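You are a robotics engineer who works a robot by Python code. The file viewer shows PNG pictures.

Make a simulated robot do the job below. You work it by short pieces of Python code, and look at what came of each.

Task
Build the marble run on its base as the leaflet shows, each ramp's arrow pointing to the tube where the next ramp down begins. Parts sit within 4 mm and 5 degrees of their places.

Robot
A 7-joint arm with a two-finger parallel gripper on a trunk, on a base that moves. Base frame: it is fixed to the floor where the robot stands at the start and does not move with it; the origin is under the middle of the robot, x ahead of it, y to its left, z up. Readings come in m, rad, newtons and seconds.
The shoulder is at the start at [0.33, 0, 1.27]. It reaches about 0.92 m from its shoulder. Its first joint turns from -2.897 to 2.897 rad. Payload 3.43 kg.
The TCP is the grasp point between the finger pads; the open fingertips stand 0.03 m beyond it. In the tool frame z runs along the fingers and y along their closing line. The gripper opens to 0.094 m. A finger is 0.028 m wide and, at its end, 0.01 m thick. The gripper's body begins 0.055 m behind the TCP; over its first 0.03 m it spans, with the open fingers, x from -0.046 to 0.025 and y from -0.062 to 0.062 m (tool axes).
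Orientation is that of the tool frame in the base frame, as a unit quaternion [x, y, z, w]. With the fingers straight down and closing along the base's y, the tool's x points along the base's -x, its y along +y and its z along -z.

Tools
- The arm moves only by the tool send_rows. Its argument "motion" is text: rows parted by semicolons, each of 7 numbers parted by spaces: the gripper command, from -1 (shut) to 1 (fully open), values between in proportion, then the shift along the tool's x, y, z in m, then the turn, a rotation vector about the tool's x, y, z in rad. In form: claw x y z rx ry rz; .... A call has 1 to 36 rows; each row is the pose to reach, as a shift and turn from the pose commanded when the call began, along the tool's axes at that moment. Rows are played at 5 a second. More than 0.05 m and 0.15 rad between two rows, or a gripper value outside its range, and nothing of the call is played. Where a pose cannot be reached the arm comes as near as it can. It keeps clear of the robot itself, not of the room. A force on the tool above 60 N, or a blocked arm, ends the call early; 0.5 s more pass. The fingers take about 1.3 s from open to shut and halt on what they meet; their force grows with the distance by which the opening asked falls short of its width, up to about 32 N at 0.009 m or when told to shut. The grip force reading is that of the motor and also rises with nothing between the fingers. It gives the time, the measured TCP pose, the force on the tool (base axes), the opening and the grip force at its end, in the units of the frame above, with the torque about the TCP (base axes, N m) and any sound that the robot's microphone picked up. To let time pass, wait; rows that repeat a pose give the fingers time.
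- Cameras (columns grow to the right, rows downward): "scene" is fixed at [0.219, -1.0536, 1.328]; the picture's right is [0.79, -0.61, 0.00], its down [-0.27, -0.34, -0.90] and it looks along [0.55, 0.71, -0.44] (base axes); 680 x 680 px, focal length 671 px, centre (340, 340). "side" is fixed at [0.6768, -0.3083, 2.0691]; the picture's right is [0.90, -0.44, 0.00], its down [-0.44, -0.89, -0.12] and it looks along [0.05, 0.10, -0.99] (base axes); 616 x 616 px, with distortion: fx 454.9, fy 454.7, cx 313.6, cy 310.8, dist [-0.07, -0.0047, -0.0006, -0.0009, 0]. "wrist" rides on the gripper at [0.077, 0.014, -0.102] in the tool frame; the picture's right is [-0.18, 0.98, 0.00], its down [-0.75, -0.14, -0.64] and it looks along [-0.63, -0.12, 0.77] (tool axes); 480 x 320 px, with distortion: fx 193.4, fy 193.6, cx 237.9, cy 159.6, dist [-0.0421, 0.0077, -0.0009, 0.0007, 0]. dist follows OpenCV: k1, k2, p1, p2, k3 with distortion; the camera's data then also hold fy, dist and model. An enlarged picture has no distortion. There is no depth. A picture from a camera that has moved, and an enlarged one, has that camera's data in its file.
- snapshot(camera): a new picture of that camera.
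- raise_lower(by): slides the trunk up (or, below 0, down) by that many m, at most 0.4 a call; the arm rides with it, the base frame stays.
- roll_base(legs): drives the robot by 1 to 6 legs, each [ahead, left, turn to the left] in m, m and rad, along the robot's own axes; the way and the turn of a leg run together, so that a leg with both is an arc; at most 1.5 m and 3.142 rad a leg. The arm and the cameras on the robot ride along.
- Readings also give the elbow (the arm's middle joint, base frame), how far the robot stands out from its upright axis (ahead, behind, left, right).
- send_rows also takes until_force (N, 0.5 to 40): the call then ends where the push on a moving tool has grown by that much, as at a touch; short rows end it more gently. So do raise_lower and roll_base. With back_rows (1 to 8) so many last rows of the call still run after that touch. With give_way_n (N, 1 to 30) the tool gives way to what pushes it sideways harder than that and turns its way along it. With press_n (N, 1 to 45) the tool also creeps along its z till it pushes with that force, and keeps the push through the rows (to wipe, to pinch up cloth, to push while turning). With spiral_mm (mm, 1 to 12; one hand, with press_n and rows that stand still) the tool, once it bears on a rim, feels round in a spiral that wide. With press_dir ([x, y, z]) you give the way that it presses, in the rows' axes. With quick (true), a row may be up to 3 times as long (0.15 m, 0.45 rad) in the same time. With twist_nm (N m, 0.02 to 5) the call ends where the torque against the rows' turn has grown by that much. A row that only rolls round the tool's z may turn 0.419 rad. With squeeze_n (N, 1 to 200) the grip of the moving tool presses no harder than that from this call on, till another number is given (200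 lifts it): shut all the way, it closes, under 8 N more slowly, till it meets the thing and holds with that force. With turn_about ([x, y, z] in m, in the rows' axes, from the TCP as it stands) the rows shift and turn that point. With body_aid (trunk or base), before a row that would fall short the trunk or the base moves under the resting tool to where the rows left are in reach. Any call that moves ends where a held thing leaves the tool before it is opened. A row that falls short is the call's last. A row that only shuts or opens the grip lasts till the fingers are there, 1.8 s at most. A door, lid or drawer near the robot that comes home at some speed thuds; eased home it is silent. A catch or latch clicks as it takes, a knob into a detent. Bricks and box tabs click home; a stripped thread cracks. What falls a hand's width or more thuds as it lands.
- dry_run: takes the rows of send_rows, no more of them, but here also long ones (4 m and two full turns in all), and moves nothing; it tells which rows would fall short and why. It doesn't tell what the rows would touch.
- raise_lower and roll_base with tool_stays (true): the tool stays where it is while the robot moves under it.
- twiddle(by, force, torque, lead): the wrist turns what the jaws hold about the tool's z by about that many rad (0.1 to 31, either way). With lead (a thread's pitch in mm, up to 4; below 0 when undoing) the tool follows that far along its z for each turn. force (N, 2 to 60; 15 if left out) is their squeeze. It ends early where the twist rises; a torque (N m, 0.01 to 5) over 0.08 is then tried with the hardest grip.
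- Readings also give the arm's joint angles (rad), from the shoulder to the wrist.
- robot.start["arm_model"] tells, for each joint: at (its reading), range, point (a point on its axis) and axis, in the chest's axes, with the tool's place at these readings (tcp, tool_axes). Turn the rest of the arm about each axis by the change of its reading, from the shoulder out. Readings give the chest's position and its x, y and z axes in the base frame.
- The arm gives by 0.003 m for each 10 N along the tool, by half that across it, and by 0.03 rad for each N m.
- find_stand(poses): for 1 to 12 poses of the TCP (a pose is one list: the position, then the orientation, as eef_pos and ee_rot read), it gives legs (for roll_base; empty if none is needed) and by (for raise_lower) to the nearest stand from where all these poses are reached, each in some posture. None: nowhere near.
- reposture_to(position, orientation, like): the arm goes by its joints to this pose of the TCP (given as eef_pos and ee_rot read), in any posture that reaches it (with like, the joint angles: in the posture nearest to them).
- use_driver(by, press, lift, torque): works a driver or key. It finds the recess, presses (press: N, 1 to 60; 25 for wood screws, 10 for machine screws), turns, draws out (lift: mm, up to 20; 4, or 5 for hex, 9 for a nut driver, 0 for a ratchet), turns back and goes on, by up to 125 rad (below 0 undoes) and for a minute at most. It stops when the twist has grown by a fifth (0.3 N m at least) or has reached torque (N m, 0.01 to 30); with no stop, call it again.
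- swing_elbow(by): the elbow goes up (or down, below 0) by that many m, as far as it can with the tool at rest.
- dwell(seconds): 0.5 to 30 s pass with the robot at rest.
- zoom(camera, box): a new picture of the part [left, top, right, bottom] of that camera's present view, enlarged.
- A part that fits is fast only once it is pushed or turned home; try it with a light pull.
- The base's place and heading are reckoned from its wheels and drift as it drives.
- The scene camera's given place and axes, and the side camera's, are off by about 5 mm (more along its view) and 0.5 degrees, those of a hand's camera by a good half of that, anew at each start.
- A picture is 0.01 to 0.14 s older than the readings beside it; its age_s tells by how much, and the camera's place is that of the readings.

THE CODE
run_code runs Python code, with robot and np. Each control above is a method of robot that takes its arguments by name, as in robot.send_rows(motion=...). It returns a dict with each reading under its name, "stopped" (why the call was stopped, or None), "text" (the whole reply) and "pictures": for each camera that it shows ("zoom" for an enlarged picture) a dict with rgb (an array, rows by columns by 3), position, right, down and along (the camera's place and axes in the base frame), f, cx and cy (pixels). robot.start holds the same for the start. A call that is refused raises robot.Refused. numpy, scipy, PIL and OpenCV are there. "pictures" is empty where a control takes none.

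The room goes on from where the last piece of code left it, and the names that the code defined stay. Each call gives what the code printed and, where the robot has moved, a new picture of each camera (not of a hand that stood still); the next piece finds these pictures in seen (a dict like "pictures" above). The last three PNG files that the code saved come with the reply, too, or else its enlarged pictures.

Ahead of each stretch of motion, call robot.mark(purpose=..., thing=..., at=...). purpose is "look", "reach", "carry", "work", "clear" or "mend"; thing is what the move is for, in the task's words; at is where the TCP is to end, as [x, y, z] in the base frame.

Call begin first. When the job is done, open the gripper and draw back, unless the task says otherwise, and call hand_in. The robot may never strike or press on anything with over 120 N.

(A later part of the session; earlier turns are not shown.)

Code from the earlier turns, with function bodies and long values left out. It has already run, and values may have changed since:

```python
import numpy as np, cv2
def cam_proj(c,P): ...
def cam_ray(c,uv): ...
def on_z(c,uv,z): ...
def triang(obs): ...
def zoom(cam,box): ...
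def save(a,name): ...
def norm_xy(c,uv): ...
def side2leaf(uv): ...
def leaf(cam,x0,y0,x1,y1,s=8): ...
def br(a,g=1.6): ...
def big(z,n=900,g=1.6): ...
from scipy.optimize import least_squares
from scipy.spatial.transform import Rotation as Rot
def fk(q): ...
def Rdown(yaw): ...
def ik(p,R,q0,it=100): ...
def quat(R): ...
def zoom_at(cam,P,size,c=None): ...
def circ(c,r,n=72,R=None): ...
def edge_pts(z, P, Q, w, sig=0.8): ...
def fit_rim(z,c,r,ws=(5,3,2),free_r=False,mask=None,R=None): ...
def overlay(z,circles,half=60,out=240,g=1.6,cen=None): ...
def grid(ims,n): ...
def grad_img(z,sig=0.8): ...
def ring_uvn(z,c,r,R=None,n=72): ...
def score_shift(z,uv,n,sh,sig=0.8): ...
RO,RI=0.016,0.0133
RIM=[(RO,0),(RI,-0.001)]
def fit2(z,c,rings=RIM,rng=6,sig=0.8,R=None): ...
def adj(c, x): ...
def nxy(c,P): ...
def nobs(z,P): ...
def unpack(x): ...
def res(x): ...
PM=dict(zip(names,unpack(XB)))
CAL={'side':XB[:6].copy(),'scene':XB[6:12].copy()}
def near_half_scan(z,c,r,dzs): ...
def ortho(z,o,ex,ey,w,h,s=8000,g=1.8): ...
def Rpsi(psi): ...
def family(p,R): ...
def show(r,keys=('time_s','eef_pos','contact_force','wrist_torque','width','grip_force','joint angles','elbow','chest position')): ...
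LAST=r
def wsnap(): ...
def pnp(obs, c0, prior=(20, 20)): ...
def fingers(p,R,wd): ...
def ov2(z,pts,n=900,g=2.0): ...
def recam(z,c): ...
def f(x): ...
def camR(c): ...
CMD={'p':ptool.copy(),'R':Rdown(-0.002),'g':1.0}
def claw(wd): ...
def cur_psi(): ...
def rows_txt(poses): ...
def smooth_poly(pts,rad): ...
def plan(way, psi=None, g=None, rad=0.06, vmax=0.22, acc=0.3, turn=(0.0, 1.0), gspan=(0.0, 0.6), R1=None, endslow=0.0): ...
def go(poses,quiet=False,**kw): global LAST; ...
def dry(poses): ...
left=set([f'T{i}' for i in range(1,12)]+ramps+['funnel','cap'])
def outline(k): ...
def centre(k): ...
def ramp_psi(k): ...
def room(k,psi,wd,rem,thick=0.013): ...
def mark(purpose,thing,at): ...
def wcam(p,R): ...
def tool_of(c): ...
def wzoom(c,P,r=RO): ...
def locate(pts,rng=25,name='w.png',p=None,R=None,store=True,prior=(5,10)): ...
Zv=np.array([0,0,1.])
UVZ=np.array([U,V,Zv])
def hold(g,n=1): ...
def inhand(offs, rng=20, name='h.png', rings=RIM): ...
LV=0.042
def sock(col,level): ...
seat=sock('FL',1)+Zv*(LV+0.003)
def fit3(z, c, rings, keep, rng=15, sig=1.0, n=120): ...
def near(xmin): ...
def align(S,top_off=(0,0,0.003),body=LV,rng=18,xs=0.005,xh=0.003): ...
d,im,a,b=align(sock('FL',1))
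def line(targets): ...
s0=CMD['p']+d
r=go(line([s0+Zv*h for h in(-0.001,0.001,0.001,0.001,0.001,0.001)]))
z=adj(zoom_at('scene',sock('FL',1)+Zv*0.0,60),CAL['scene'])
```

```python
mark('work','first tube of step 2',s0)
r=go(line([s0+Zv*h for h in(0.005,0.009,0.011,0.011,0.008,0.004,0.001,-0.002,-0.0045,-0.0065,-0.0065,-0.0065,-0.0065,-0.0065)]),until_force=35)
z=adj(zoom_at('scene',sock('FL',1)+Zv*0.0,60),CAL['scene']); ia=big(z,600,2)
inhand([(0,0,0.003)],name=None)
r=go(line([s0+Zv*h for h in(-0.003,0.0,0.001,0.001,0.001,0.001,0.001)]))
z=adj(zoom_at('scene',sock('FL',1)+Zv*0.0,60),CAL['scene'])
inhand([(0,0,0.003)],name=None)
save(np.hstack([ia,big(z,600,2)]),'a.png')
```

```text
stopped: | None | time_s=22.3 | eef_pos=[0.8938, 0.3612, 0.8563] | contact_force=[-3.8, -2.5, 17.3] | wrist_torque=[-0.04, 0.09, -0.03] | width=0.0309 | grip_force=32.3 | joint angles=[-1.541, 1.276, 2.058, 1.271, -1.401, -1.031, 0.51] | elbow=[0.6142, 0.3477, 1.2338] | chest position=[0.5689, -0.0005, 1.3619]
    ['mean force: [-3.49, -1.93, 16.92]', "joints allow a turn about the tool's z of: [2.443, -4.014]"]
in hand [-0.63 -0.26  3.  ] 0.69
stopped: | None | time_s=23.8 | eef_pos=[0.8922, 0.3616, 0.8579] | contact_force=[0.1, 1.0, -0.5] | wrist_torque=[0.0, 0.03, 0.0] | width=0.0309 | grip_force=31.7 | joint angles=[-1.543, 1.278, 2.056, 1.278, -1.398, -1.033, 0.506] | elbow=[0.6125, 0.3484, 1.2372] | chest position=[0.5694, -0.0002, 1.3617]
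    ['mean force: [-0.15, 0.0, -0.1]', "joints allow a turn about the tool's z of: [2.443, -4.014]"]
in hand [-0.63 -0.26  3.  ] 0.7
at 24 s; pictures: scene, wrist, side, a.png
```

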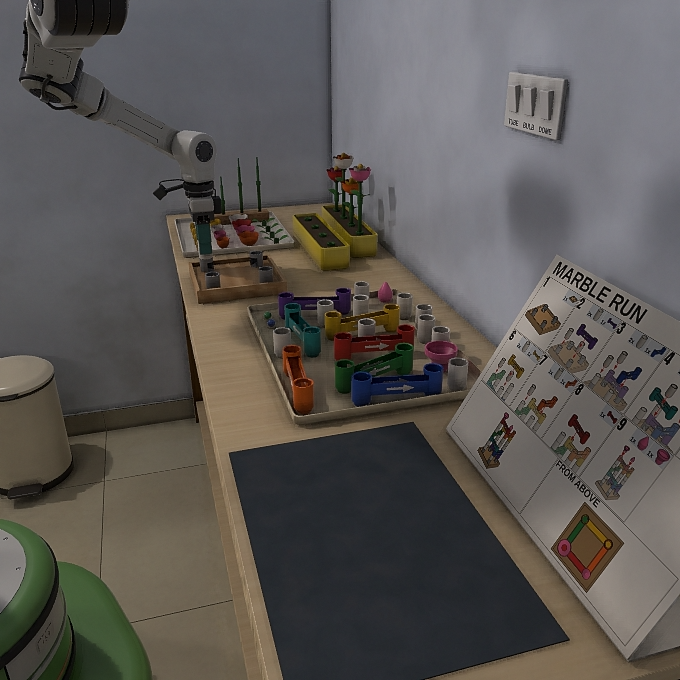

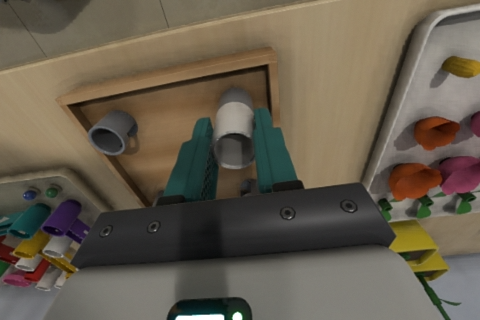

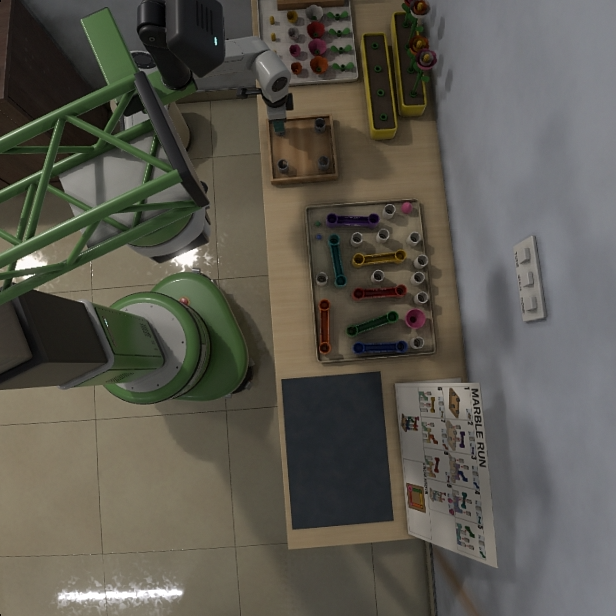

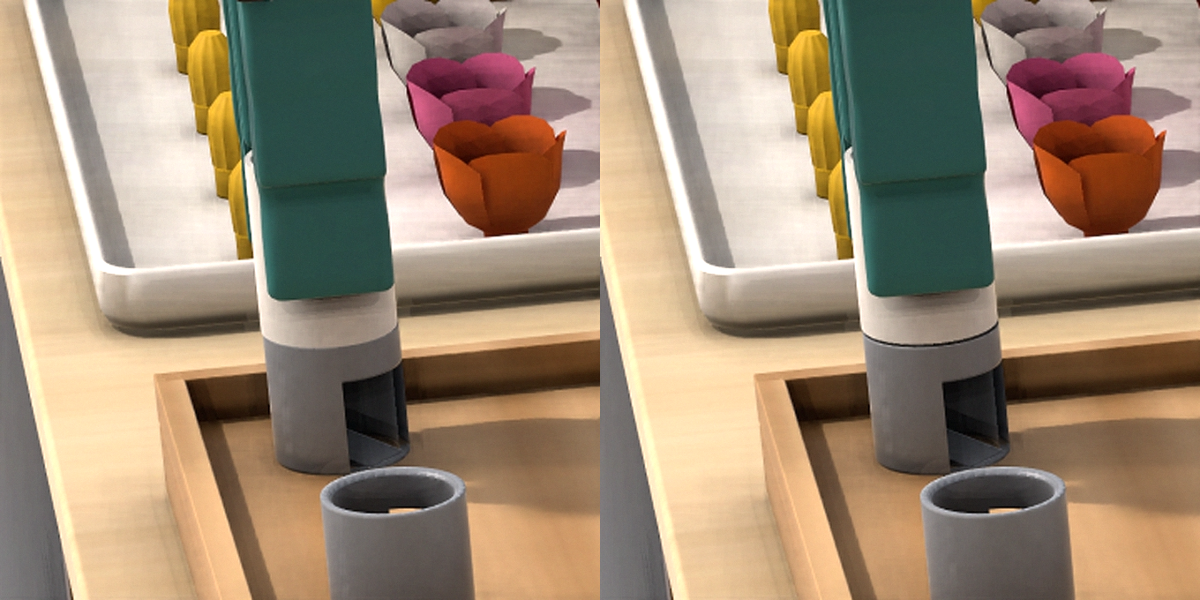

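```python
ERR=[(PM['T5']+0.065*Zv,np.zeros(3)),(PM['FL']+0.065*Zv,UVZ.T@np.array([-0.0004,0.0012,-0.0003]))]
def err(p):
    # true minus commanded place, smoothly interpolated from what was measured
    X=np.array([e[0] for e in ERR]);Y=np.array([e[1] for e in ERR])
    k=lambda A,B:1+(A-X.mean(0))@(B-X.mean(0)).T/0.3**2+0.3*np.exp(-0.5*((A[:,None]-B[None])**2).sum(2)/0.15**2)
    return (k(np.atleast_2d(p),X)@np.linalg.solve(k(X,X)+0.05*np.eye(len(X)),Y))[0]
def cmd_for(p): return p-err(p)
GO=claw(0.042)
def release(g=None):
    return hold(GO if g is None else g)
mark('carry','first tube of step 2',s0)
r=go(line([s0-0.0003*Zv]*2),quiet=True)
mark('clear','first tube of step 2',s0+0.05*Zv)
r=go(release())
left.discard('T5')
def fetch(k,psi,wd,dz,zt,close=True,via=None,thing=None,turn=None,extra_stop=None):
    gp=cmd_for(centre(k)+dz*Zv)
    mark('reach',thing or k,gp)
    a=CMD['p'].copy(); up=zt-a[2]; a[2]=zt
    b=gp.copy(); b[2]=max(0.935,min(zt,gp[2]+0.2)) if via is None else via
    end=gp if extra_stop is None else gp+extra_stop*Zv
    pl=plan([a,b,end],psi=psi,g=claw(wd),rad=[(max(up-0.042,0.005),0.08),(0.10,b[2]-0.872)],turn=(0.042,-0.055 if extra_stop is None else -0.005) if turn is None else turn,gspan=(0.25,1),endslow=0.03)
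    if close and extra_stop is None: pl+=[pl[-1],(-1.0,gp,pl[-1][2])]
    return pl
pl=fetch('T9',0,0.042,0.003,0.93,thing='second tube of step 2')
print(np.array([np.r_[g,UVZ@p] for g,p,R in pl]))
r=go(pl)
h=inhand([(0,0,0.003)])
```

```text
stopped: | None | time_s=25.1 | eef_pos=[0.8927, 0.3617, 0.8569] | contact_force=[0.1, 0.1, -0.8] | wrist_torque=[-0.02, -0.03, 0.01] | width=0.0417 | grip_force=0.0 | joint angles=[-1.545, 1.274, 2.058, 1.278, -1.396, -1.031, 0.504] | elbow=[0.6141, 0.35, 1.2366] | chest position=[0.5694, -0.0002, 1.3617]
    ['mean force: [-0.14, 0.13, 0.71]', "joints allow a turn about the tool's z of: [2.443, -4.014]"]
[[-0.1064  0.7083  0.6487  0.8641]
 [-0.1064  0.7083  0.6487  0.8815]
 [-0.1064  0.7088  0.6461  0.9095]
 [-0.1064  0.7147  0.6131  0.9271]
 [-0.1064  0.7221  0.5718  0.9308]
 [-0.1064  0.7295  0.5304  0.9313]
 [-0.1064  0.7369  0.4889  0.9317]
 [-0.1064  0.7443  0.4475  0.9322]
 [-0.1064  0.7517  0.406   0.9326]
 [-0.1064  0.7591  0.3646  0.9331]
 [-0.1064  0.7665  0.3232  0.9335]
 [-0.1064  0.7739  0.2817  0.9339]
 [-0.1064  0.7813  0.2405  0.9306]
 [-0.1064  0.788   0.2027  0.9146]
 [-0.1064  0.7912  0.1853  0.8849]
 [-0.1064  0.7914  0.1841  0.8602]
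 [-0.1064  0.7914  0.1841  0.8433]
 [-0.1064  0.7914  0.1841  0.8318]
 [-0.1064  0.7914  0.1841  0.8236]
 [-0.1064  0.7914  0.1841  0.818 ]
 [-0.1064  0.7914  0.1841  0.818 ]
 [-1.      0.7914  0.1841  0.818 ]]
stopped: | None | time_s=30.3 | eef_pos=[0.8071, -0.1031, 0.817] | contact_force=[-0.1, -0.6, -0.2] | wrist_torque=[0.03, 0.02, -0.02] | width=0.0303 | grip_force=31.4 | joint angles=[-0.986, 0.892, 2.175, 1.941, -0.709, -1.384, -0.899] | elbow=[0.7475, 0.215, 1.1108] | chest position=[0.5694, -0.0003, 1.3616]
    ['mean force: [-0.12, -0.01, -0.11]', "joints allow a turn about the tool's z of: [4.538, -2.793]"]
in hand [-0.47 -0.16  3.  ] 0.71
at 30 s; pictures: scene, wrist, side, h.png
```

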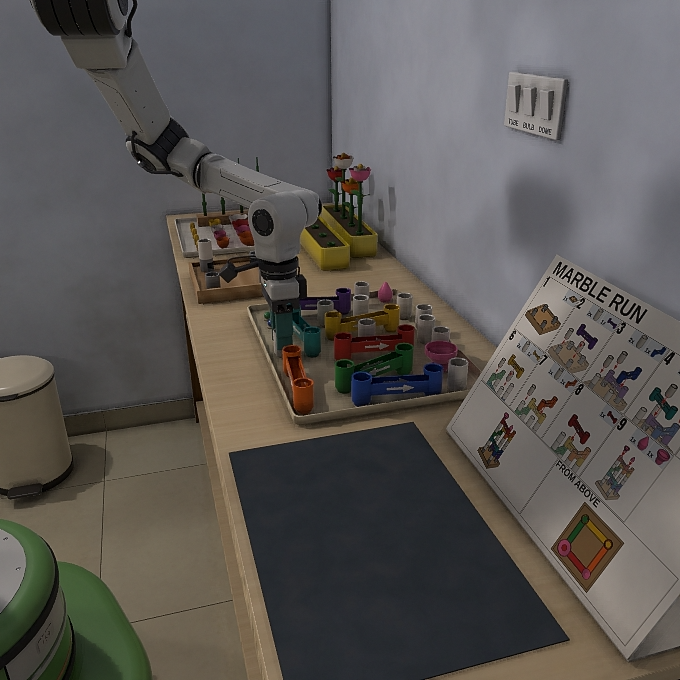

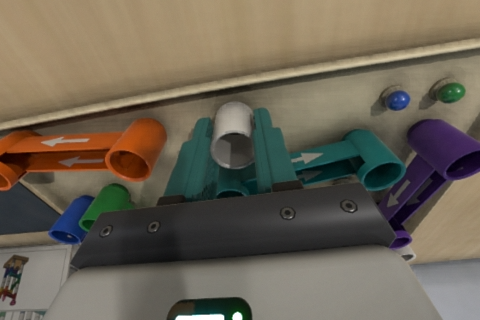

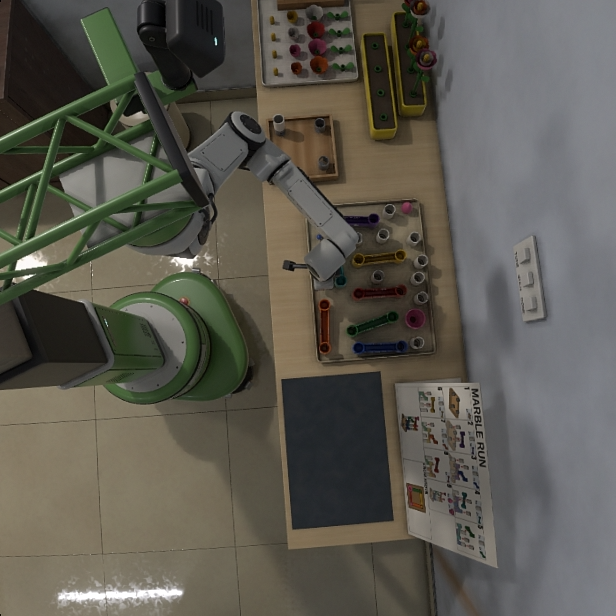

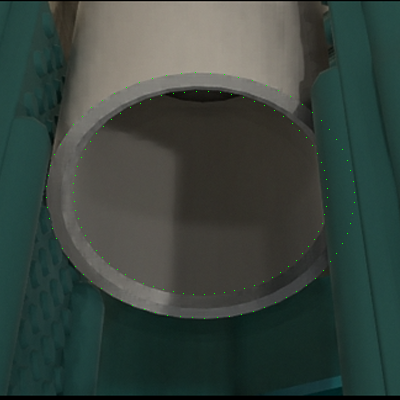

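```python
def carry(seat_true,psi,zt,thing,h=0.020,via=None,turn=None,lift=0.06):
    sc=cmd_for(seat_true); mark('carry',thing,sc)
    pre=sc+h*Zv
    a=CMD['p'].copy(); z0=a[2]; a[2]=max(z0+lift+0.05,min(zt,z0+0.2)) if via is None else via
    b=pre.copy(); b[2]=zt
    return plan([a,b,pre],psi=psi,rad=[(a[2]-z0-lift,0.08),(0.08,max(zt-pre[2]-0.005,0.002))],turn=(lift+0.01,-0.02) if turn is None else turn),sc
def rim_now(P,cams=('scene','side'),rng=8,name=None):
    # where a free rim stands now, from the fixed cameras
    obs=[];ims=[]
    for cam in cams:
        z=adj(zoom_at(cam,P,113 if cam=='scene' else 102),CAL[cam]); q,s=fit2(z,P,rng=rng); obs.append((z,cam_proj(z,q)[0]))
        ims.append(overlay(z,[circ(q+[0,0,dz],r) for r,dz in RIM],half=60)); print(cam,np.round(UVZ@(q-P)*1e3,2),round(s,2),end=' | ')
    p,e=triang(obs) if len(obs)>1 else (q,None)
    print('->',np.round(UVZ@(p-P)*1e3,2),e)
    return p,np.hstack(ims)
p,im0=rim_now(sock('FL',2))
seat=sock('FR',1)+Zv*(LV+0.003)
pl,sc=carry(seat,0,0.925,'second tube of step 2')
r=go(pl)
d,im,a,b=align(sock('FR',1)); save(im,'a.png'); save(im0,'b.png')
```

```text
scene [-0.09 -0.11  0.  ] 1.23 | side [-0.09 -0.51  0.  ] 1.42 | -> [-0.11 -0.59  0.15] [0.0, 0.0]
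stopped: | None | time_s=33.8 | eef_pos=[0.8506, 0.2477, 0.8764] | contact_force=[0.7, 0.0, 0.0] | wrist_torque=[0.01, -0.02, -0.04] | width=0.0303 | grip_force=31.7 | joint angles=[-1.578, 1.374, 2.182, 1.724, -1.236, -1.016, 0.054] | elbow=[0.5997, 0.3592, 1.2644] | chest position=[0.5696, -0.0004, 1.3589]
    ["joints allow a turn about the tool's z of: [1.047, -4.189]"]
socket seen [ 1.4  -0.54  0.  ] 0.8 shoulder seen [ 0.22 -0.17  0.  ] 1.63 -> move [  0.91   0.47 -20.21]
at 34 s; pictures: scene, wrist, side, a.png, b.png
```

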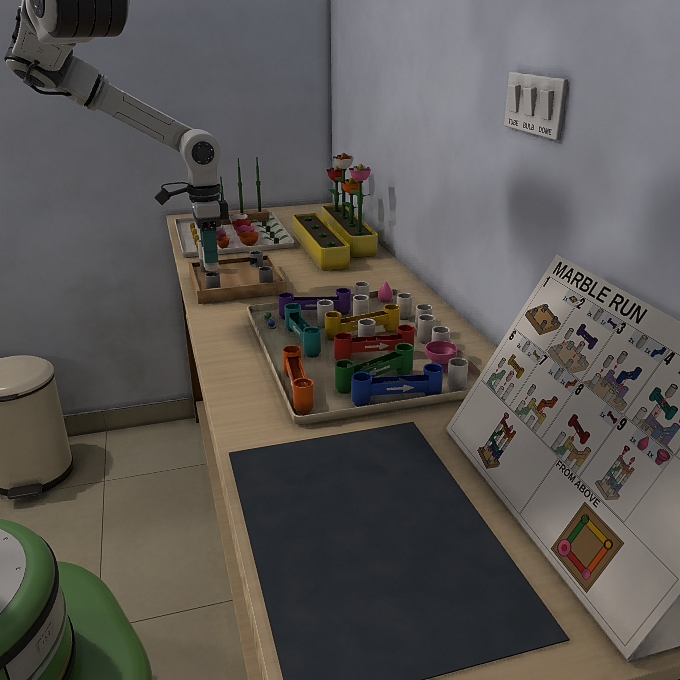

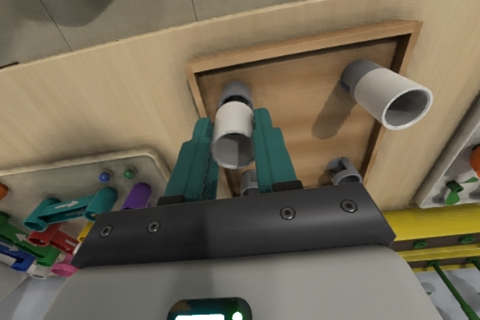

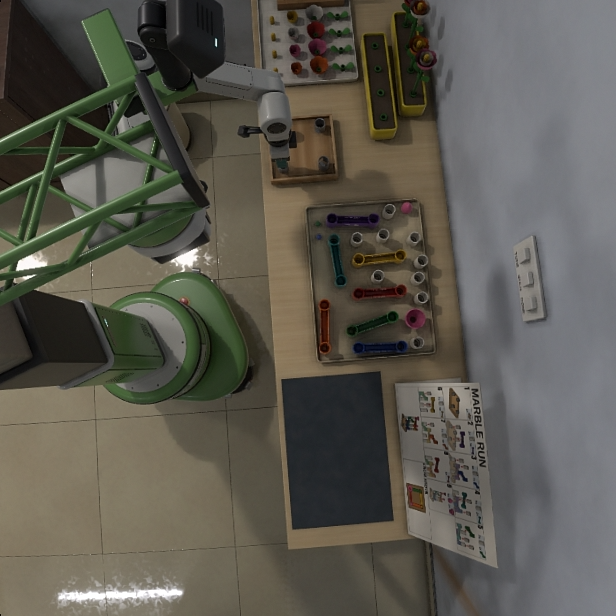

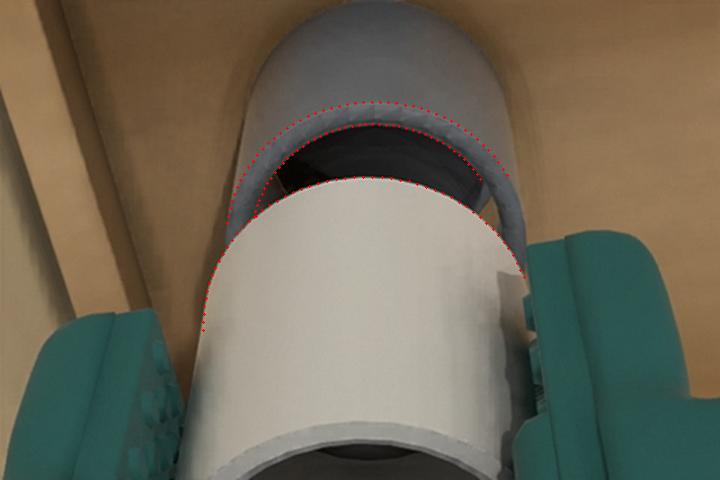

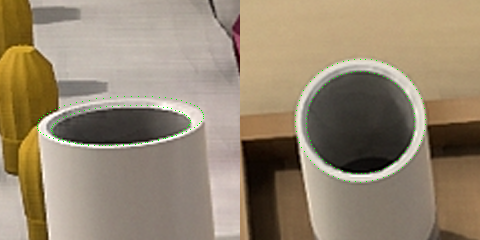

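```python
def facing(z,frac=0.15):
    def keep(P,c):
        v=z['position'][:2]-c[:2]; v=v/np.linalg.norm(v); d=P[:,:2]-c[:2]
        return d@v>frac*np.linalg.norm(d,axis=1)
    return keep
def scene_shoulder(b,rng=10):
    z=adj(zoom_at('scene',b,113),CAL['scene']); c=np.array(b)
    # lower edge of the body, lower edge of the spigot and the spigot's two sides
    v=z['position'][:2]-c[:2]; v=np.r_[v/np.linalg.norm(v),0]; t=np.cross(Zv,v)
    UVs=[];Ns=[];Ps=[]
    for r_,dz in[(RO,0),(0.0122,-0.008)]:
        P=circ(c+Zv*dz,r_,120); m=facing(z)(P,c); uv,nn=ring_uvn(z,c+Zv*dz,r_,n=120); UVs.append(uv[m]);Ns.append(nn[m]);Ps.append(P[m])
    for r_,z0,z1 in[(RO,0.001,0.011),(0.0128,-0.0065,-0.003)]:
        for sg in(-1,1):
            P=c+sg*r_*t+np.linspace(z0,z1,14)[:,None]*Zv; uv=cam_proj(z,P); dd=uv[-1]-uv[0]; dd/=np.linalg.norm(dd)
            UVs.append(uv);Ns.append(np.tile([dd[1],-dd[0]],(14,1)));Ps.append(P)
    a=np.arange(-rng,rng+.01,0.25); sh=np.stack(np.meshgrid(a,a),-1).reshape(-1,2)
    s=score_shift(z,np.vstack(UVs),np.vstack(Ns),sh); j=np.argmax(s)
    ray=cam_ray(z,cam_proj(z,c)+sh[j])[0]; q=z['position']+ray*((c-z['position'])@ray)
    return q,ray,s[j],overlay(z,[np.vstack(Ps)+q-c],half=70,out=480,g=2)
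def solve_delta(S,a,b,q=None,ray=None,prior=None):
    c=wcam(CMD['p'],CMD['R']); rw=a-c['position']; rw/=np.linalg.norm(rw)
    A=[];B=[]
    M=np.eye(3)-np.outer(rw,rw); A.append(M/0.15e-3);B.append(M@(S-a)/0.15e-3)
    if q is not None: M=np.eye(3)-np.outer(ray,ray); A.append(M/0.25e-3);B.append(M@(q-b)/0.25e-3)
    A.append(np.eye(3)/1e-3);B.append((err(CMD['p']) if prior is None else prior)/1e-3)
    A=np.vstack(A);B=np.concatenate(B); x=np.linalg.lstsq(A,B,rcond=None)[0]
    return x,np.abs(A@x-B)[:-3].max()
q,ray,sq,im=scene_shoulder(b+err(b)); print(UVZ@(q-b)*1e3,sq)
dl,e=solve_delta(sock('FR',1),a,b,q,ray); print('delta',UVZ@dl*1e3,e,'move',UVZ@(sock('FR',1)-(b+dl))*1e3)
save(im,'a.png')
```

```text
[-1.1215  0.5593 -1.1878] 1.1866966574056848
delta [-0.9699  0.4454 -1.0322] 0.6454628277636978 move [  0.4774   0.5591 -19.1752]
at 34 s; pictures: a.png
```

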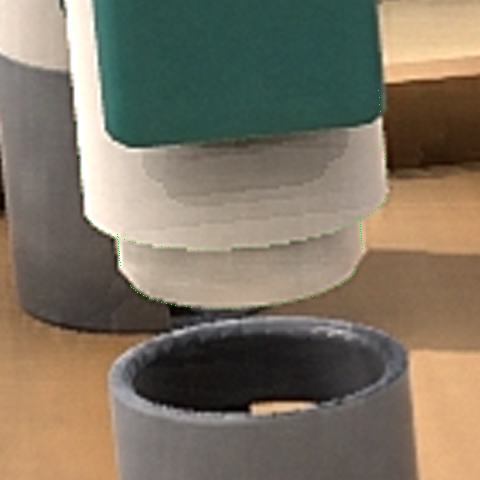

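```python
def insert(move,thing,over=0.001,guard=8,Rn=None):
    s=CMD['p']+move; H=-move[2]; mark('carry',thing,s)
    hs=[h for h in(0.015,0.011,0.008,0.005,0.002) if h<H-0.002]+[0.0,-over,-over,-over]
    Rn=CMD['R'].copy() if Rn is None else Rn
    r=go([(CMD['g'],s+h*Zv,Rn) for h in hs],until_force=guard)
    return r,s
ERR.append((CMD['p'].copy(),dl))
r,s=insert(sock('FR',1)-(b+dl),'second tube of step 2')
def seam(P,n=500): return big(zoom_at('scene',P,60),n,2)
save(np.hstack([seam(sock('FR',1)),big(zoom('wrist',[172,70,292,150]),750,1.2)]),'a.png')
```

```text
stopped: | None | time_s=35.7 | eef_pos=[0.8517, 0.2486, 0.8573] | contact_force=[0.9, -0.5, 0.3] | wrist_torque=[0.0, -0.04, -0.02] | width=0.0303 | grip_force=32.6 | joint angles=[-1.567, 1.335, 2.196, 1.677, -1.216, -0.998, 0.068] | elbow=[0.6034, 0.3535, 1.2495] | chest position=[0.5696, -0.0004, 1.359]
    ['mean force: [-0.25, -0.49, 1.63]', "joints allow a turn about the tool's z of: [1.396, -4.189]"]
at 36 s; pictures: scene, wrist, side, a.png
```

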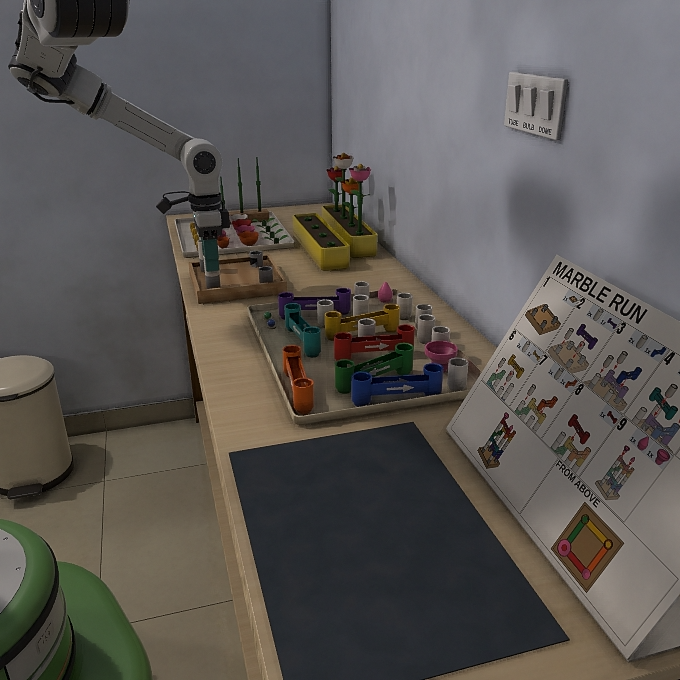

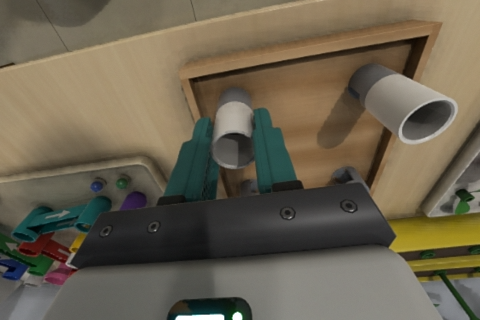

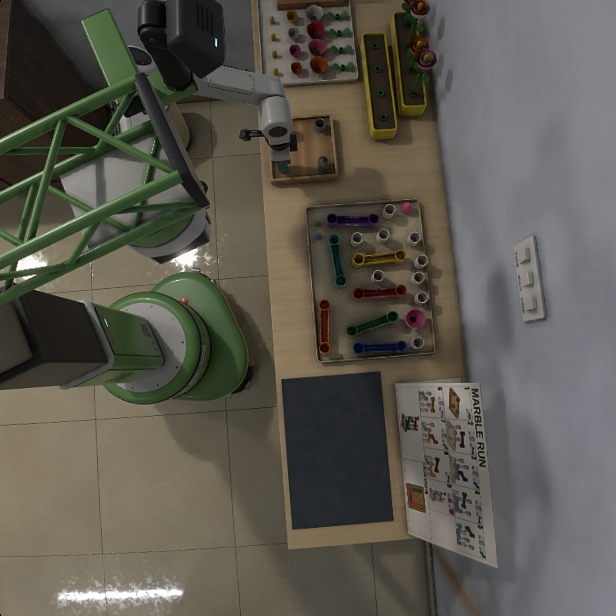

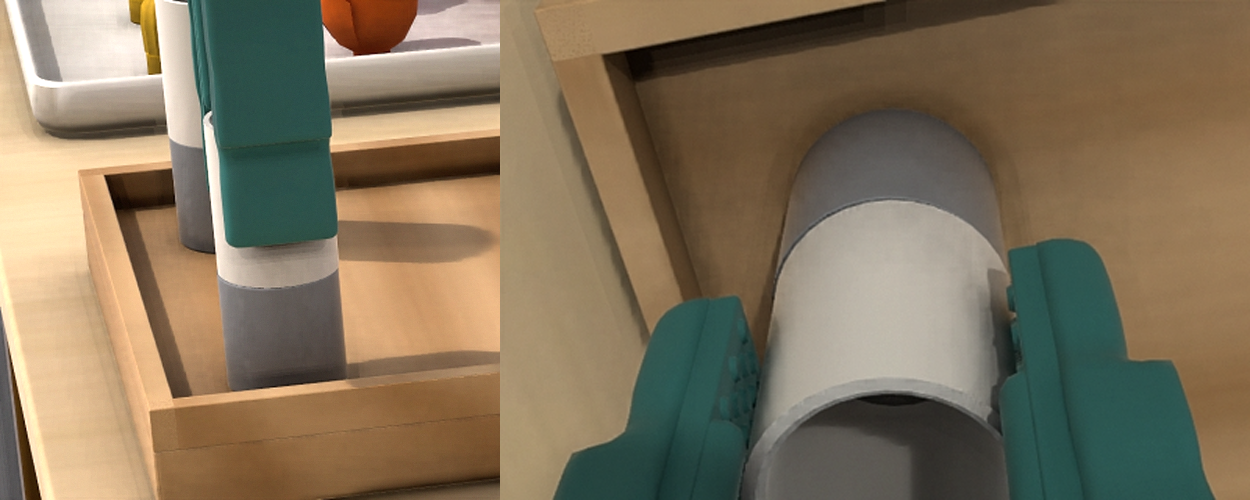

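```python
mark('clear','second tube of step 2',CMD['p']+0.05*Zv)
r=go(release(),quiet=True); left.discard('T9')
pl=fetch('purple',ramp_psi('purple'),0.034,-0.005,0.93,thing='purple ramp')
r=go(pl)
h=inhand([(0.06,0,-0.005)])
p,im0=rim_now(sock('FR',2))
save(big(zoom('wrist',[120,0,360,210]),900,1.3),'a.png')
```

```text
stopped: | None | time_s=40.8 | eef_pos=[0.9624, 0.0128, 0.808] | contact_force=[-0.4, 0.0, 0.0] | wrist_torque=[0.0, -0.02, 0.02] | width=0.0223 | grip_force=31.8 | joint angles=[-0.944, 1.1, 2.059, 1.506, -1.075, -1.108, -0.349] | elbow=[0.781, 0.2422, 1.1749] | chest position=[0.5697, -0.0003, 1.3604]
    ['mean force: [0.37, -0.03, 0.02]', "joints allow a turn about the tool's z of: [3.491, -3.491]"]
in hand [59.43 -0.16 -5.  ] 0.88
scene [0.4  0.35 0.  ] 1.33 | side [0.3  0.17 0.  ] 1.43 | -> [0.34 0.13 0.08] [0.0, 0.0]
at 41 s; pictures: scene, wrist, side, h.png, a.png
```

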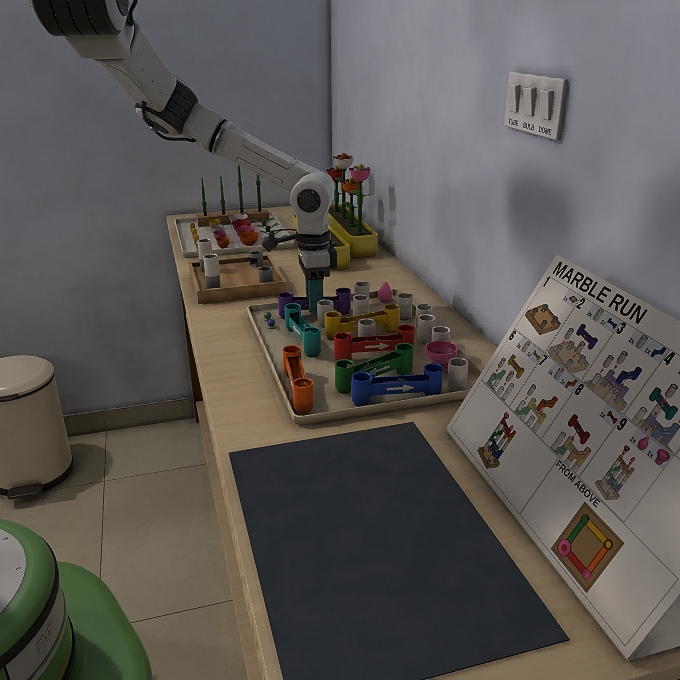

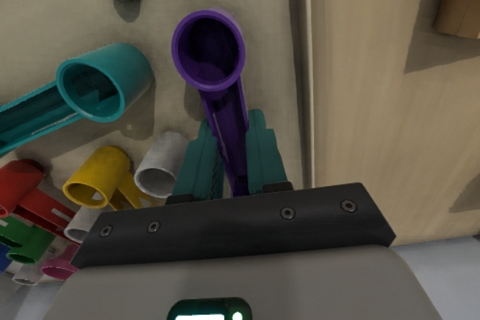

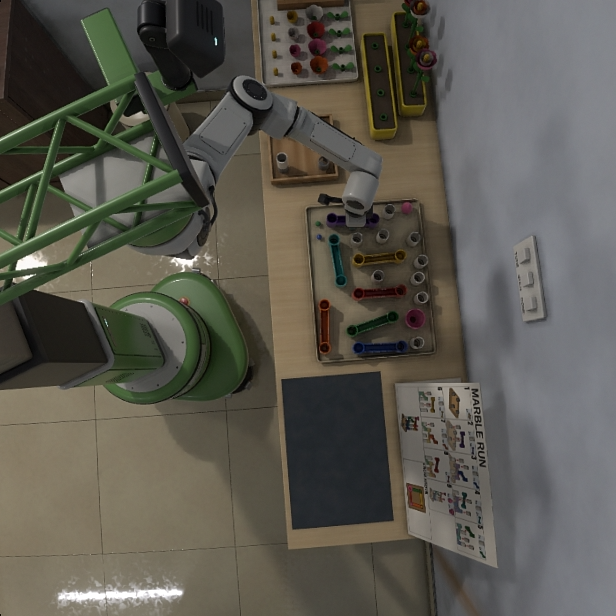

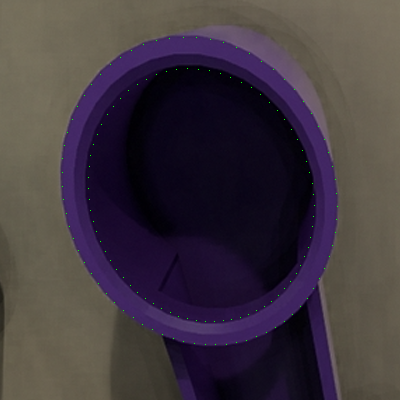

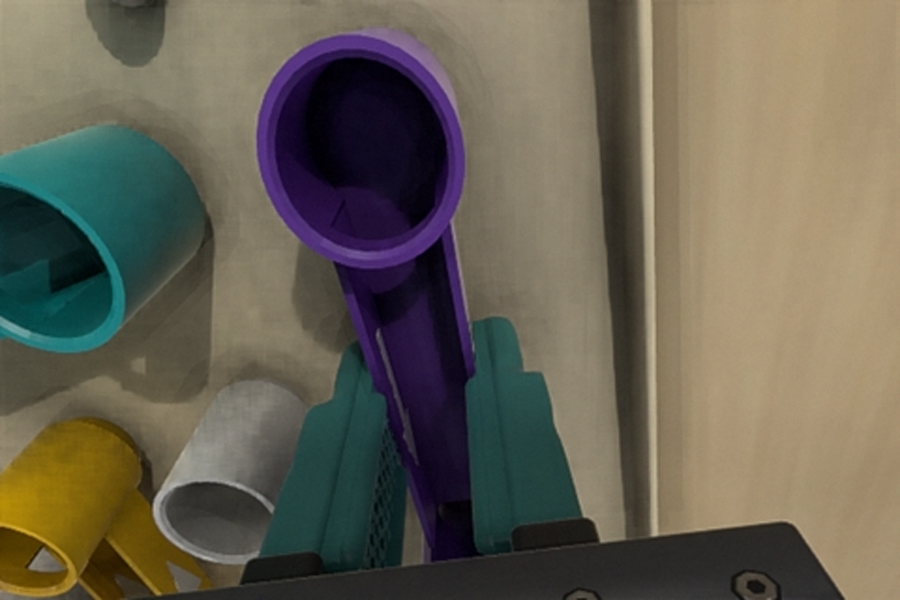

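```python
def ramp_seat(a,b,level): return (sock(a,level)+sock(b,level))/2+Zv*(LV-0.005)
seat=ramp_seat('BR','BL',1)
pl,sc=carry(seat,90,0.925,'purple ramp',lift=0.058)
print(len(pl)); r=go(pl)
def ramp_pts(p,R,o=(0,0,-0.005)):
    L=[]
    for sx in(0.06,-0.06):
        t=p+R@(np.array(o)+[sx,0,0]); L+=[circ(t,RO),circ(t-LV*Zv,RO),circ(t-0.05*Zv,0.0122)]
    return np.vstack(L)
pts=ramp_pts(CMD['p']+err(CMD['p']),CMD['R'])
z=adj(zoom_at('scene',CMD['p']-0.03*Zv,80),CAL['scene']); z2=adj(zoom_at('side',CMD['p']-0.03*Zv,80),CAL['side'])
save(np.hstack([ov2(z,pts,800),ov2(z2,pts,800)]),'a.png')
```

```text
18
stopped: | None | time_s=45.6 | eef_pos=[0.9854, 0.262, 0.8686] | contact_force=[0.2, -0.8, 0.6] | wrist_torque=[-0.04, 0.0, 0.0] | width=0.022 | grip_force=32.0 | joint angles=[-1.337, 1.133, 1.817, 1.292, -1.194, -1.236, -1.279] | elbow=[0.6814, 0.3145, 1.1938] | chest position=[0.5697, -0.0002, 1.3608]
    ["joints allow a turn about the tool's z of: [4.363, -2.269]"]
at 46 s; pictures: scene, wrist, side, a.png
```

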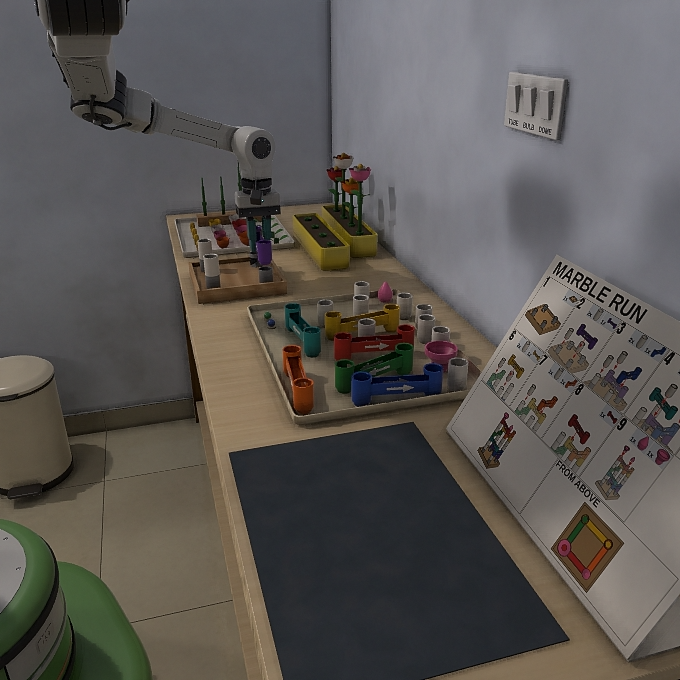

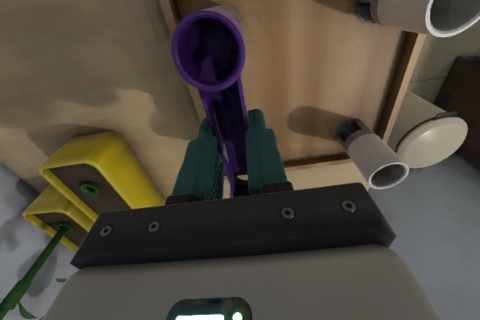

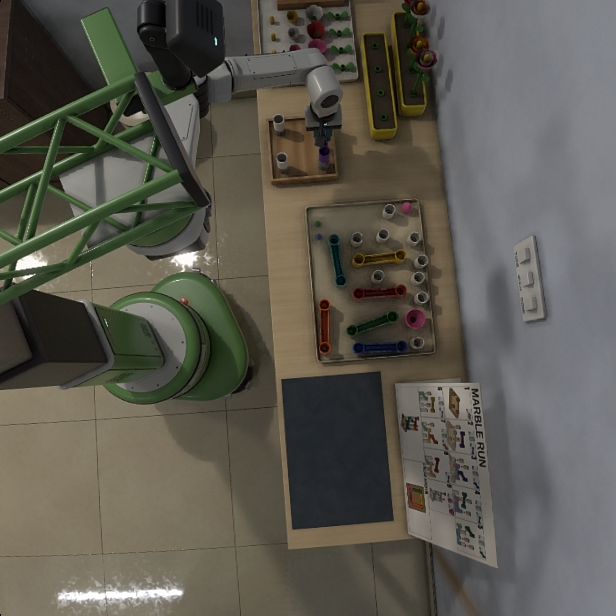

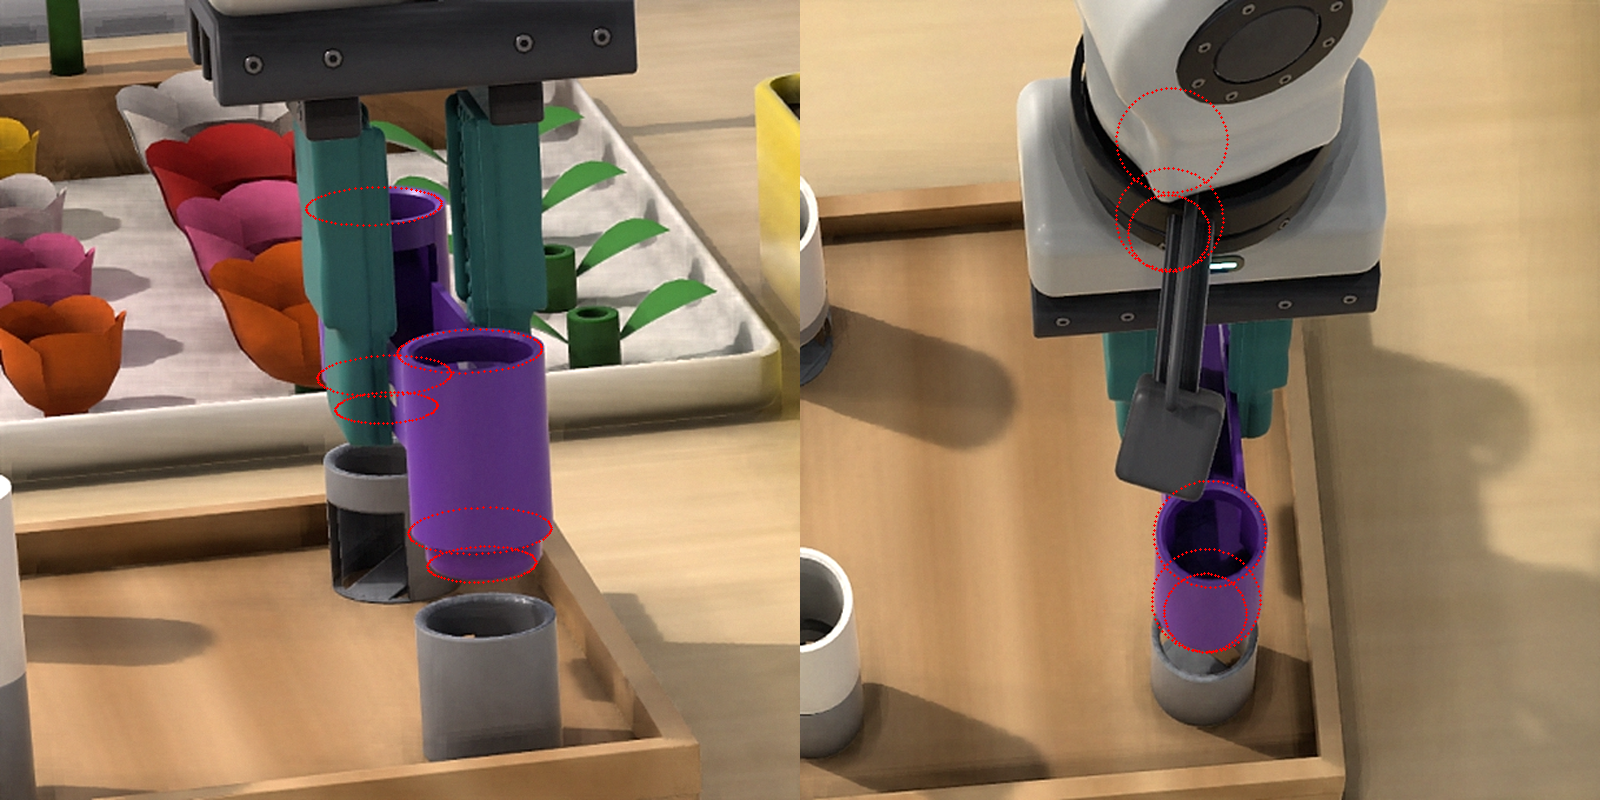

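```python
def hidden(P,eye,wd=None,p=None):
    wd=LAST['width'] if wd is None else wd; p=CMD['p']+err(CMD['p']) if p is None else p
    R=CMD['R']; o=(P-p)@R; e=(eye-p)@R; d=e-o; d=np.where(np.abs(d)<1e-9,1e-9,d)
    h=wd/2
    boxes=[((-.0165,h-.002,-.06),(.0165,h+.019,.007)),((-.0165,-h-.019,-.06),(.0165,-h+.002,.007)),((-.0155,h,0),(.0155,h+.013,.0315)),((-.0155,-h-.013,0),(.0155,-h,.0315)),((-.05,-.064,-.26),(.027,.064,-.054))]
    if np.linalg.norm(e)>0.3: boxes+=[((.055,-.006,-.135),(.105,.034,-.09)),((-.05,-.05,-.27),(.05,.05,-.1))]
    m=np.zeros(len(P),bool)
    for lo,hi in boxes:
        t1=(np.array(lo)-o)/d;t2=(np.array(hi)-o)/d
        tn=np.minimum(t1,t2).max(1);tf=np.maximum(t1,t2).min(1)
        m|=(tf>np.maximum(tn,0))&(tn<1)
    return m
def tube_model(z,top,body=LV,rim=True,low=True,sides=True):
    v=z['position'][:2]-top[:2]; v=np.r_[v/np.linalg.norm(v),0]; t=np.cross(Zv,v)
    UVs=[];Ns=[];Ps=[]
    if rim:
        for r_,dz in RIM:
            uv,nn=ring_uvn(z,top+Zv*dz,r_,n=100); UVs.append(uv);Ns.append(nn);Ps.append(circ(top+Zv*dz,r_,100))
    c=top-body*Zv; steep=abs(z['along'][2])>0.7
    if low:
        for r_,dz in[(RO,0)]+([] if steep else [(0.0122,-0.008)]):
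            P=circ(c+Zv*dz,r_,100); m=facing(z)(P,c); uv,nn=ring_uvn(z,c+Zv*dz,r_,n=100); UVs.append(uv[m]);Ns.append(nn[m]);Ps.append(P[m])
    if sides:
        for r_,z0,z1,n in[(RO,0.001,body-0.001,30)]+([] if steep or not low else [(0.0128,-0.0065,-0.003,8)]):
            for sg in(-1,1):
                P=c+sg*r_*t+np.linspace(z0,z1,n)[:,None]*Zv; uv=cam_proj(z,P); dd=uv[-1]-uv[0]; dd/=np.linalg.norm(dd)
                UVs.append(uv);Ns.append(np.tile([dd[1],-dd[0]],(n,1)));Ps.append(P)
    return np.vstack(Ps),np.vstack(UVs),np.vstack(Ns)
def behind_cyl(P,eye,cyls):
    m=np.zeros(len(P),bool)
    for top,hh in cyls:
        d=eye-P; t=np.linspace(0.002,0.35,140)[None,:,None]; Q=P[:,None]+d[:,None]/np.linalg.norm(d,axis=1)[:,None,None]*t
        m|=((np.linalg.norm(Q[...,:2]-top[:2],axis=2)<RO+0.0012)&(Q[...,2]<top[2]+0.001)&(Q[...,2]>top[2]-hh-0.001)).any(1)
    return m
def see_tube(cam,top,cyls=(),rng=8,**kw):
    z=adj(zoom_at(cam,top-0.025*Zv,113 if cam=='scene' else 102),CAL[cam])
    P,uv,n=tube_model(z,top,**kw); m=~hidden(P,z['position'])&~behind_cyl(P,z['position'],cyls)
    if m.sum()<25: return None
    a=np.arange(-rng,rng+.01,0.25); sh=np.stack(np.meshgrid(a,a),-1).reshape(-1,2)
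    s=score_shift(z,uv[m],n[m],sh); j=np.argmax(s)
    ray=cam_ray(z,cam_proj(z,top)+sh[j])[0]; q=z['position']+ray*((top-z['position'])@ray)
    print(cam,'n',m.sum(),'score',round(float(s[j]),2),np.round(UVZ@(q-top)*1e3,2))
    return dict(q=q,ray=ray,n=m.sum(),s=s[j],im=overlay(z,[P[m]+q-top],half=110,out=400,g=2,cen=cam_proj(z,top-0.025*Zv)[0]))
def ramp_measure(hx,hy,dz=-0.005,cyls=(),cams=('scene','side'),skip=()):
    p=CMD['p']+err(CMD['p']); R=CMD['R']
    ends=[p+R@np.array([hx,hy,dz]),p+R@np.array([hx-0.12,hy,dz])]; obs=[];ims=[]
    for i,t in enumerate(ends):
        for cam in cams:
            if (i,cam) in skip: continue
            print('end',i,end=' '); o=see_tube(cam,t,list(cyls)+[(ends[1-i],0.05)])
            if o is not None: obs.append((i,o)); ims.append(o['im'])
            else: print('hidden')
    cen=(ends[0]+ends[1])/2
    def E(x): 
        Rr=Rot.from_rotvec(Zv*x[3]/1e3+R[:,1]*x[4]/1e3).as_matrix(); return [cen+x[:3]/1e3+Rr@(e-cen) for e in ends]
    def f(x):
        e=E(x); return np.r_[np.concatenate([np.cross(o['ray'],e[i]-o['q'])/(0.15e-3*np.sqrt(250/o['n'])) for i,o in obs]),x[:3]/1.5,x[3]/6,x[4]/4]
    s=least_squares(f,np.zeros(5),loss='soft_l1'); print('fit: shift',np.round(UVZ@s.x[:3],2),'yaw, pitch mrad',np.round(s.x[3:],1),'worst',round(np.abs(s.fun[:-5]).max(),1))
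    save(np.hstack(ims),'m.png')
    return E(s.x),s.x
h=inhand([(0.06,0,-0.005)],name=None)[0]
ends,x=ramp_measure(h[0],h[1])
print([np.round(UVZ@(e-LV*Zv-sock(c,1))*1e3,2) for e,c in zip(ends,['BR','BL'])])
```

```text
in hand [59.39 -0.16 -5.  ] 0.83
end 0 scene n 368 score 0.94 [0.41 0.06 0.42]
end 0 side n 188 score 0.92 [ 0.45 -0.34 -0.14]
end 1 scene n 109 score 1.14 [ 0.97 -0.17 -0.04]
end 1 hidden
fit: shift [ 0.58 -0.69  0.41] yaw, pitch mrad [-4.2  3.6] worst 0.4
[array([ 0.49, -0.08, 20.62]), array([ 0.97, -0.07, 20.19])]
at 46 s; pictures: m.png
```

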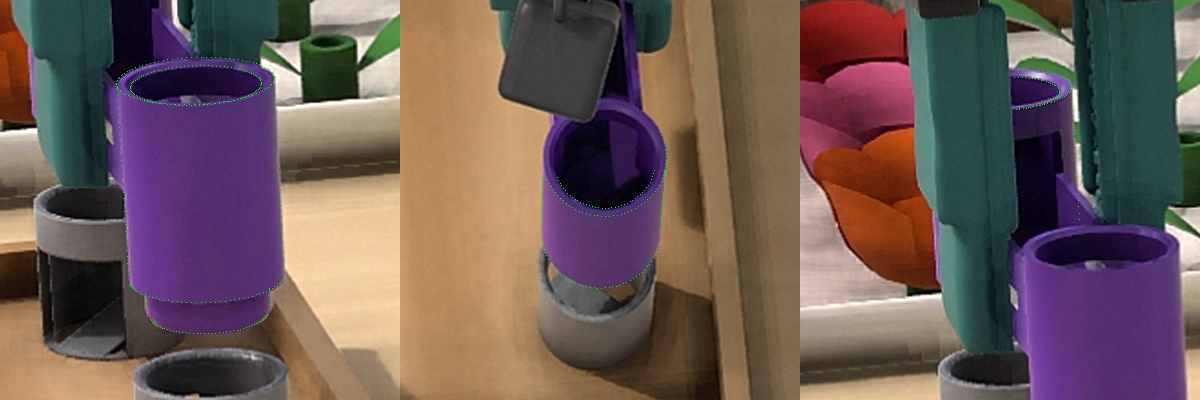

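```python
def ramp_move(ends,SA,SB):
    m=(SA+SB)/2+LV*Zv-(ends[0]+ends[1])/2
    a=ends[1]-ends[0];b=SB-SA
    yaw=np.arctan2(a[0]*b[1]-a[1]*b[0],a[:2]@b[:2])
    print('move',np.round(UVZ@m*1e3,2),'yaw mrad',round(yaw*1e3,1))
    return m,Rot.from_euler('z',yaw).as_matrix()@CMD['R']
ERR.append((CMD['p'].copy(),err(CMD['p'])+x[:3]/1e3))
m,Rn=ramp_move(ends,sock('BR',1),sock('BL',1))
r,s=insert(m,'purple ramp',Rn=Rn)
save(np.hstack([big(zoom_at('scene',CMD['p']-0.03*Zv,80),700,2),big(zoom('wrist',[120,0,360,160]),1050,1.3)]),'a.png')
```

```text
move [ -0.73   0.08 -20.4 ] yaw mrad 4.0
stopped: | None | time_s=47.6 | eef_pos=[0.9848, 0.2622, 0.8484] | contact_force=[-0.1, -2.5, 0.5] | wrist_torque=[0.01, 0.01, -0.01] | width=0.022 | grip_force=32.6 | joint angles=[-1.326, 1.098, 1.819, 1.241, -1.175, -1.208, -1.26] | elbow=[0.685, 0.3077, 1.1833] | chest position=[0.5696, -0.0003, 1.3608]
    ['mean force: [0.65, -1.52, 0.75]', "joints allow a turn about the tool's z of: [4.189, -2.269]"]
at 48 s; pictures: scene, wrist, side, a.png
```

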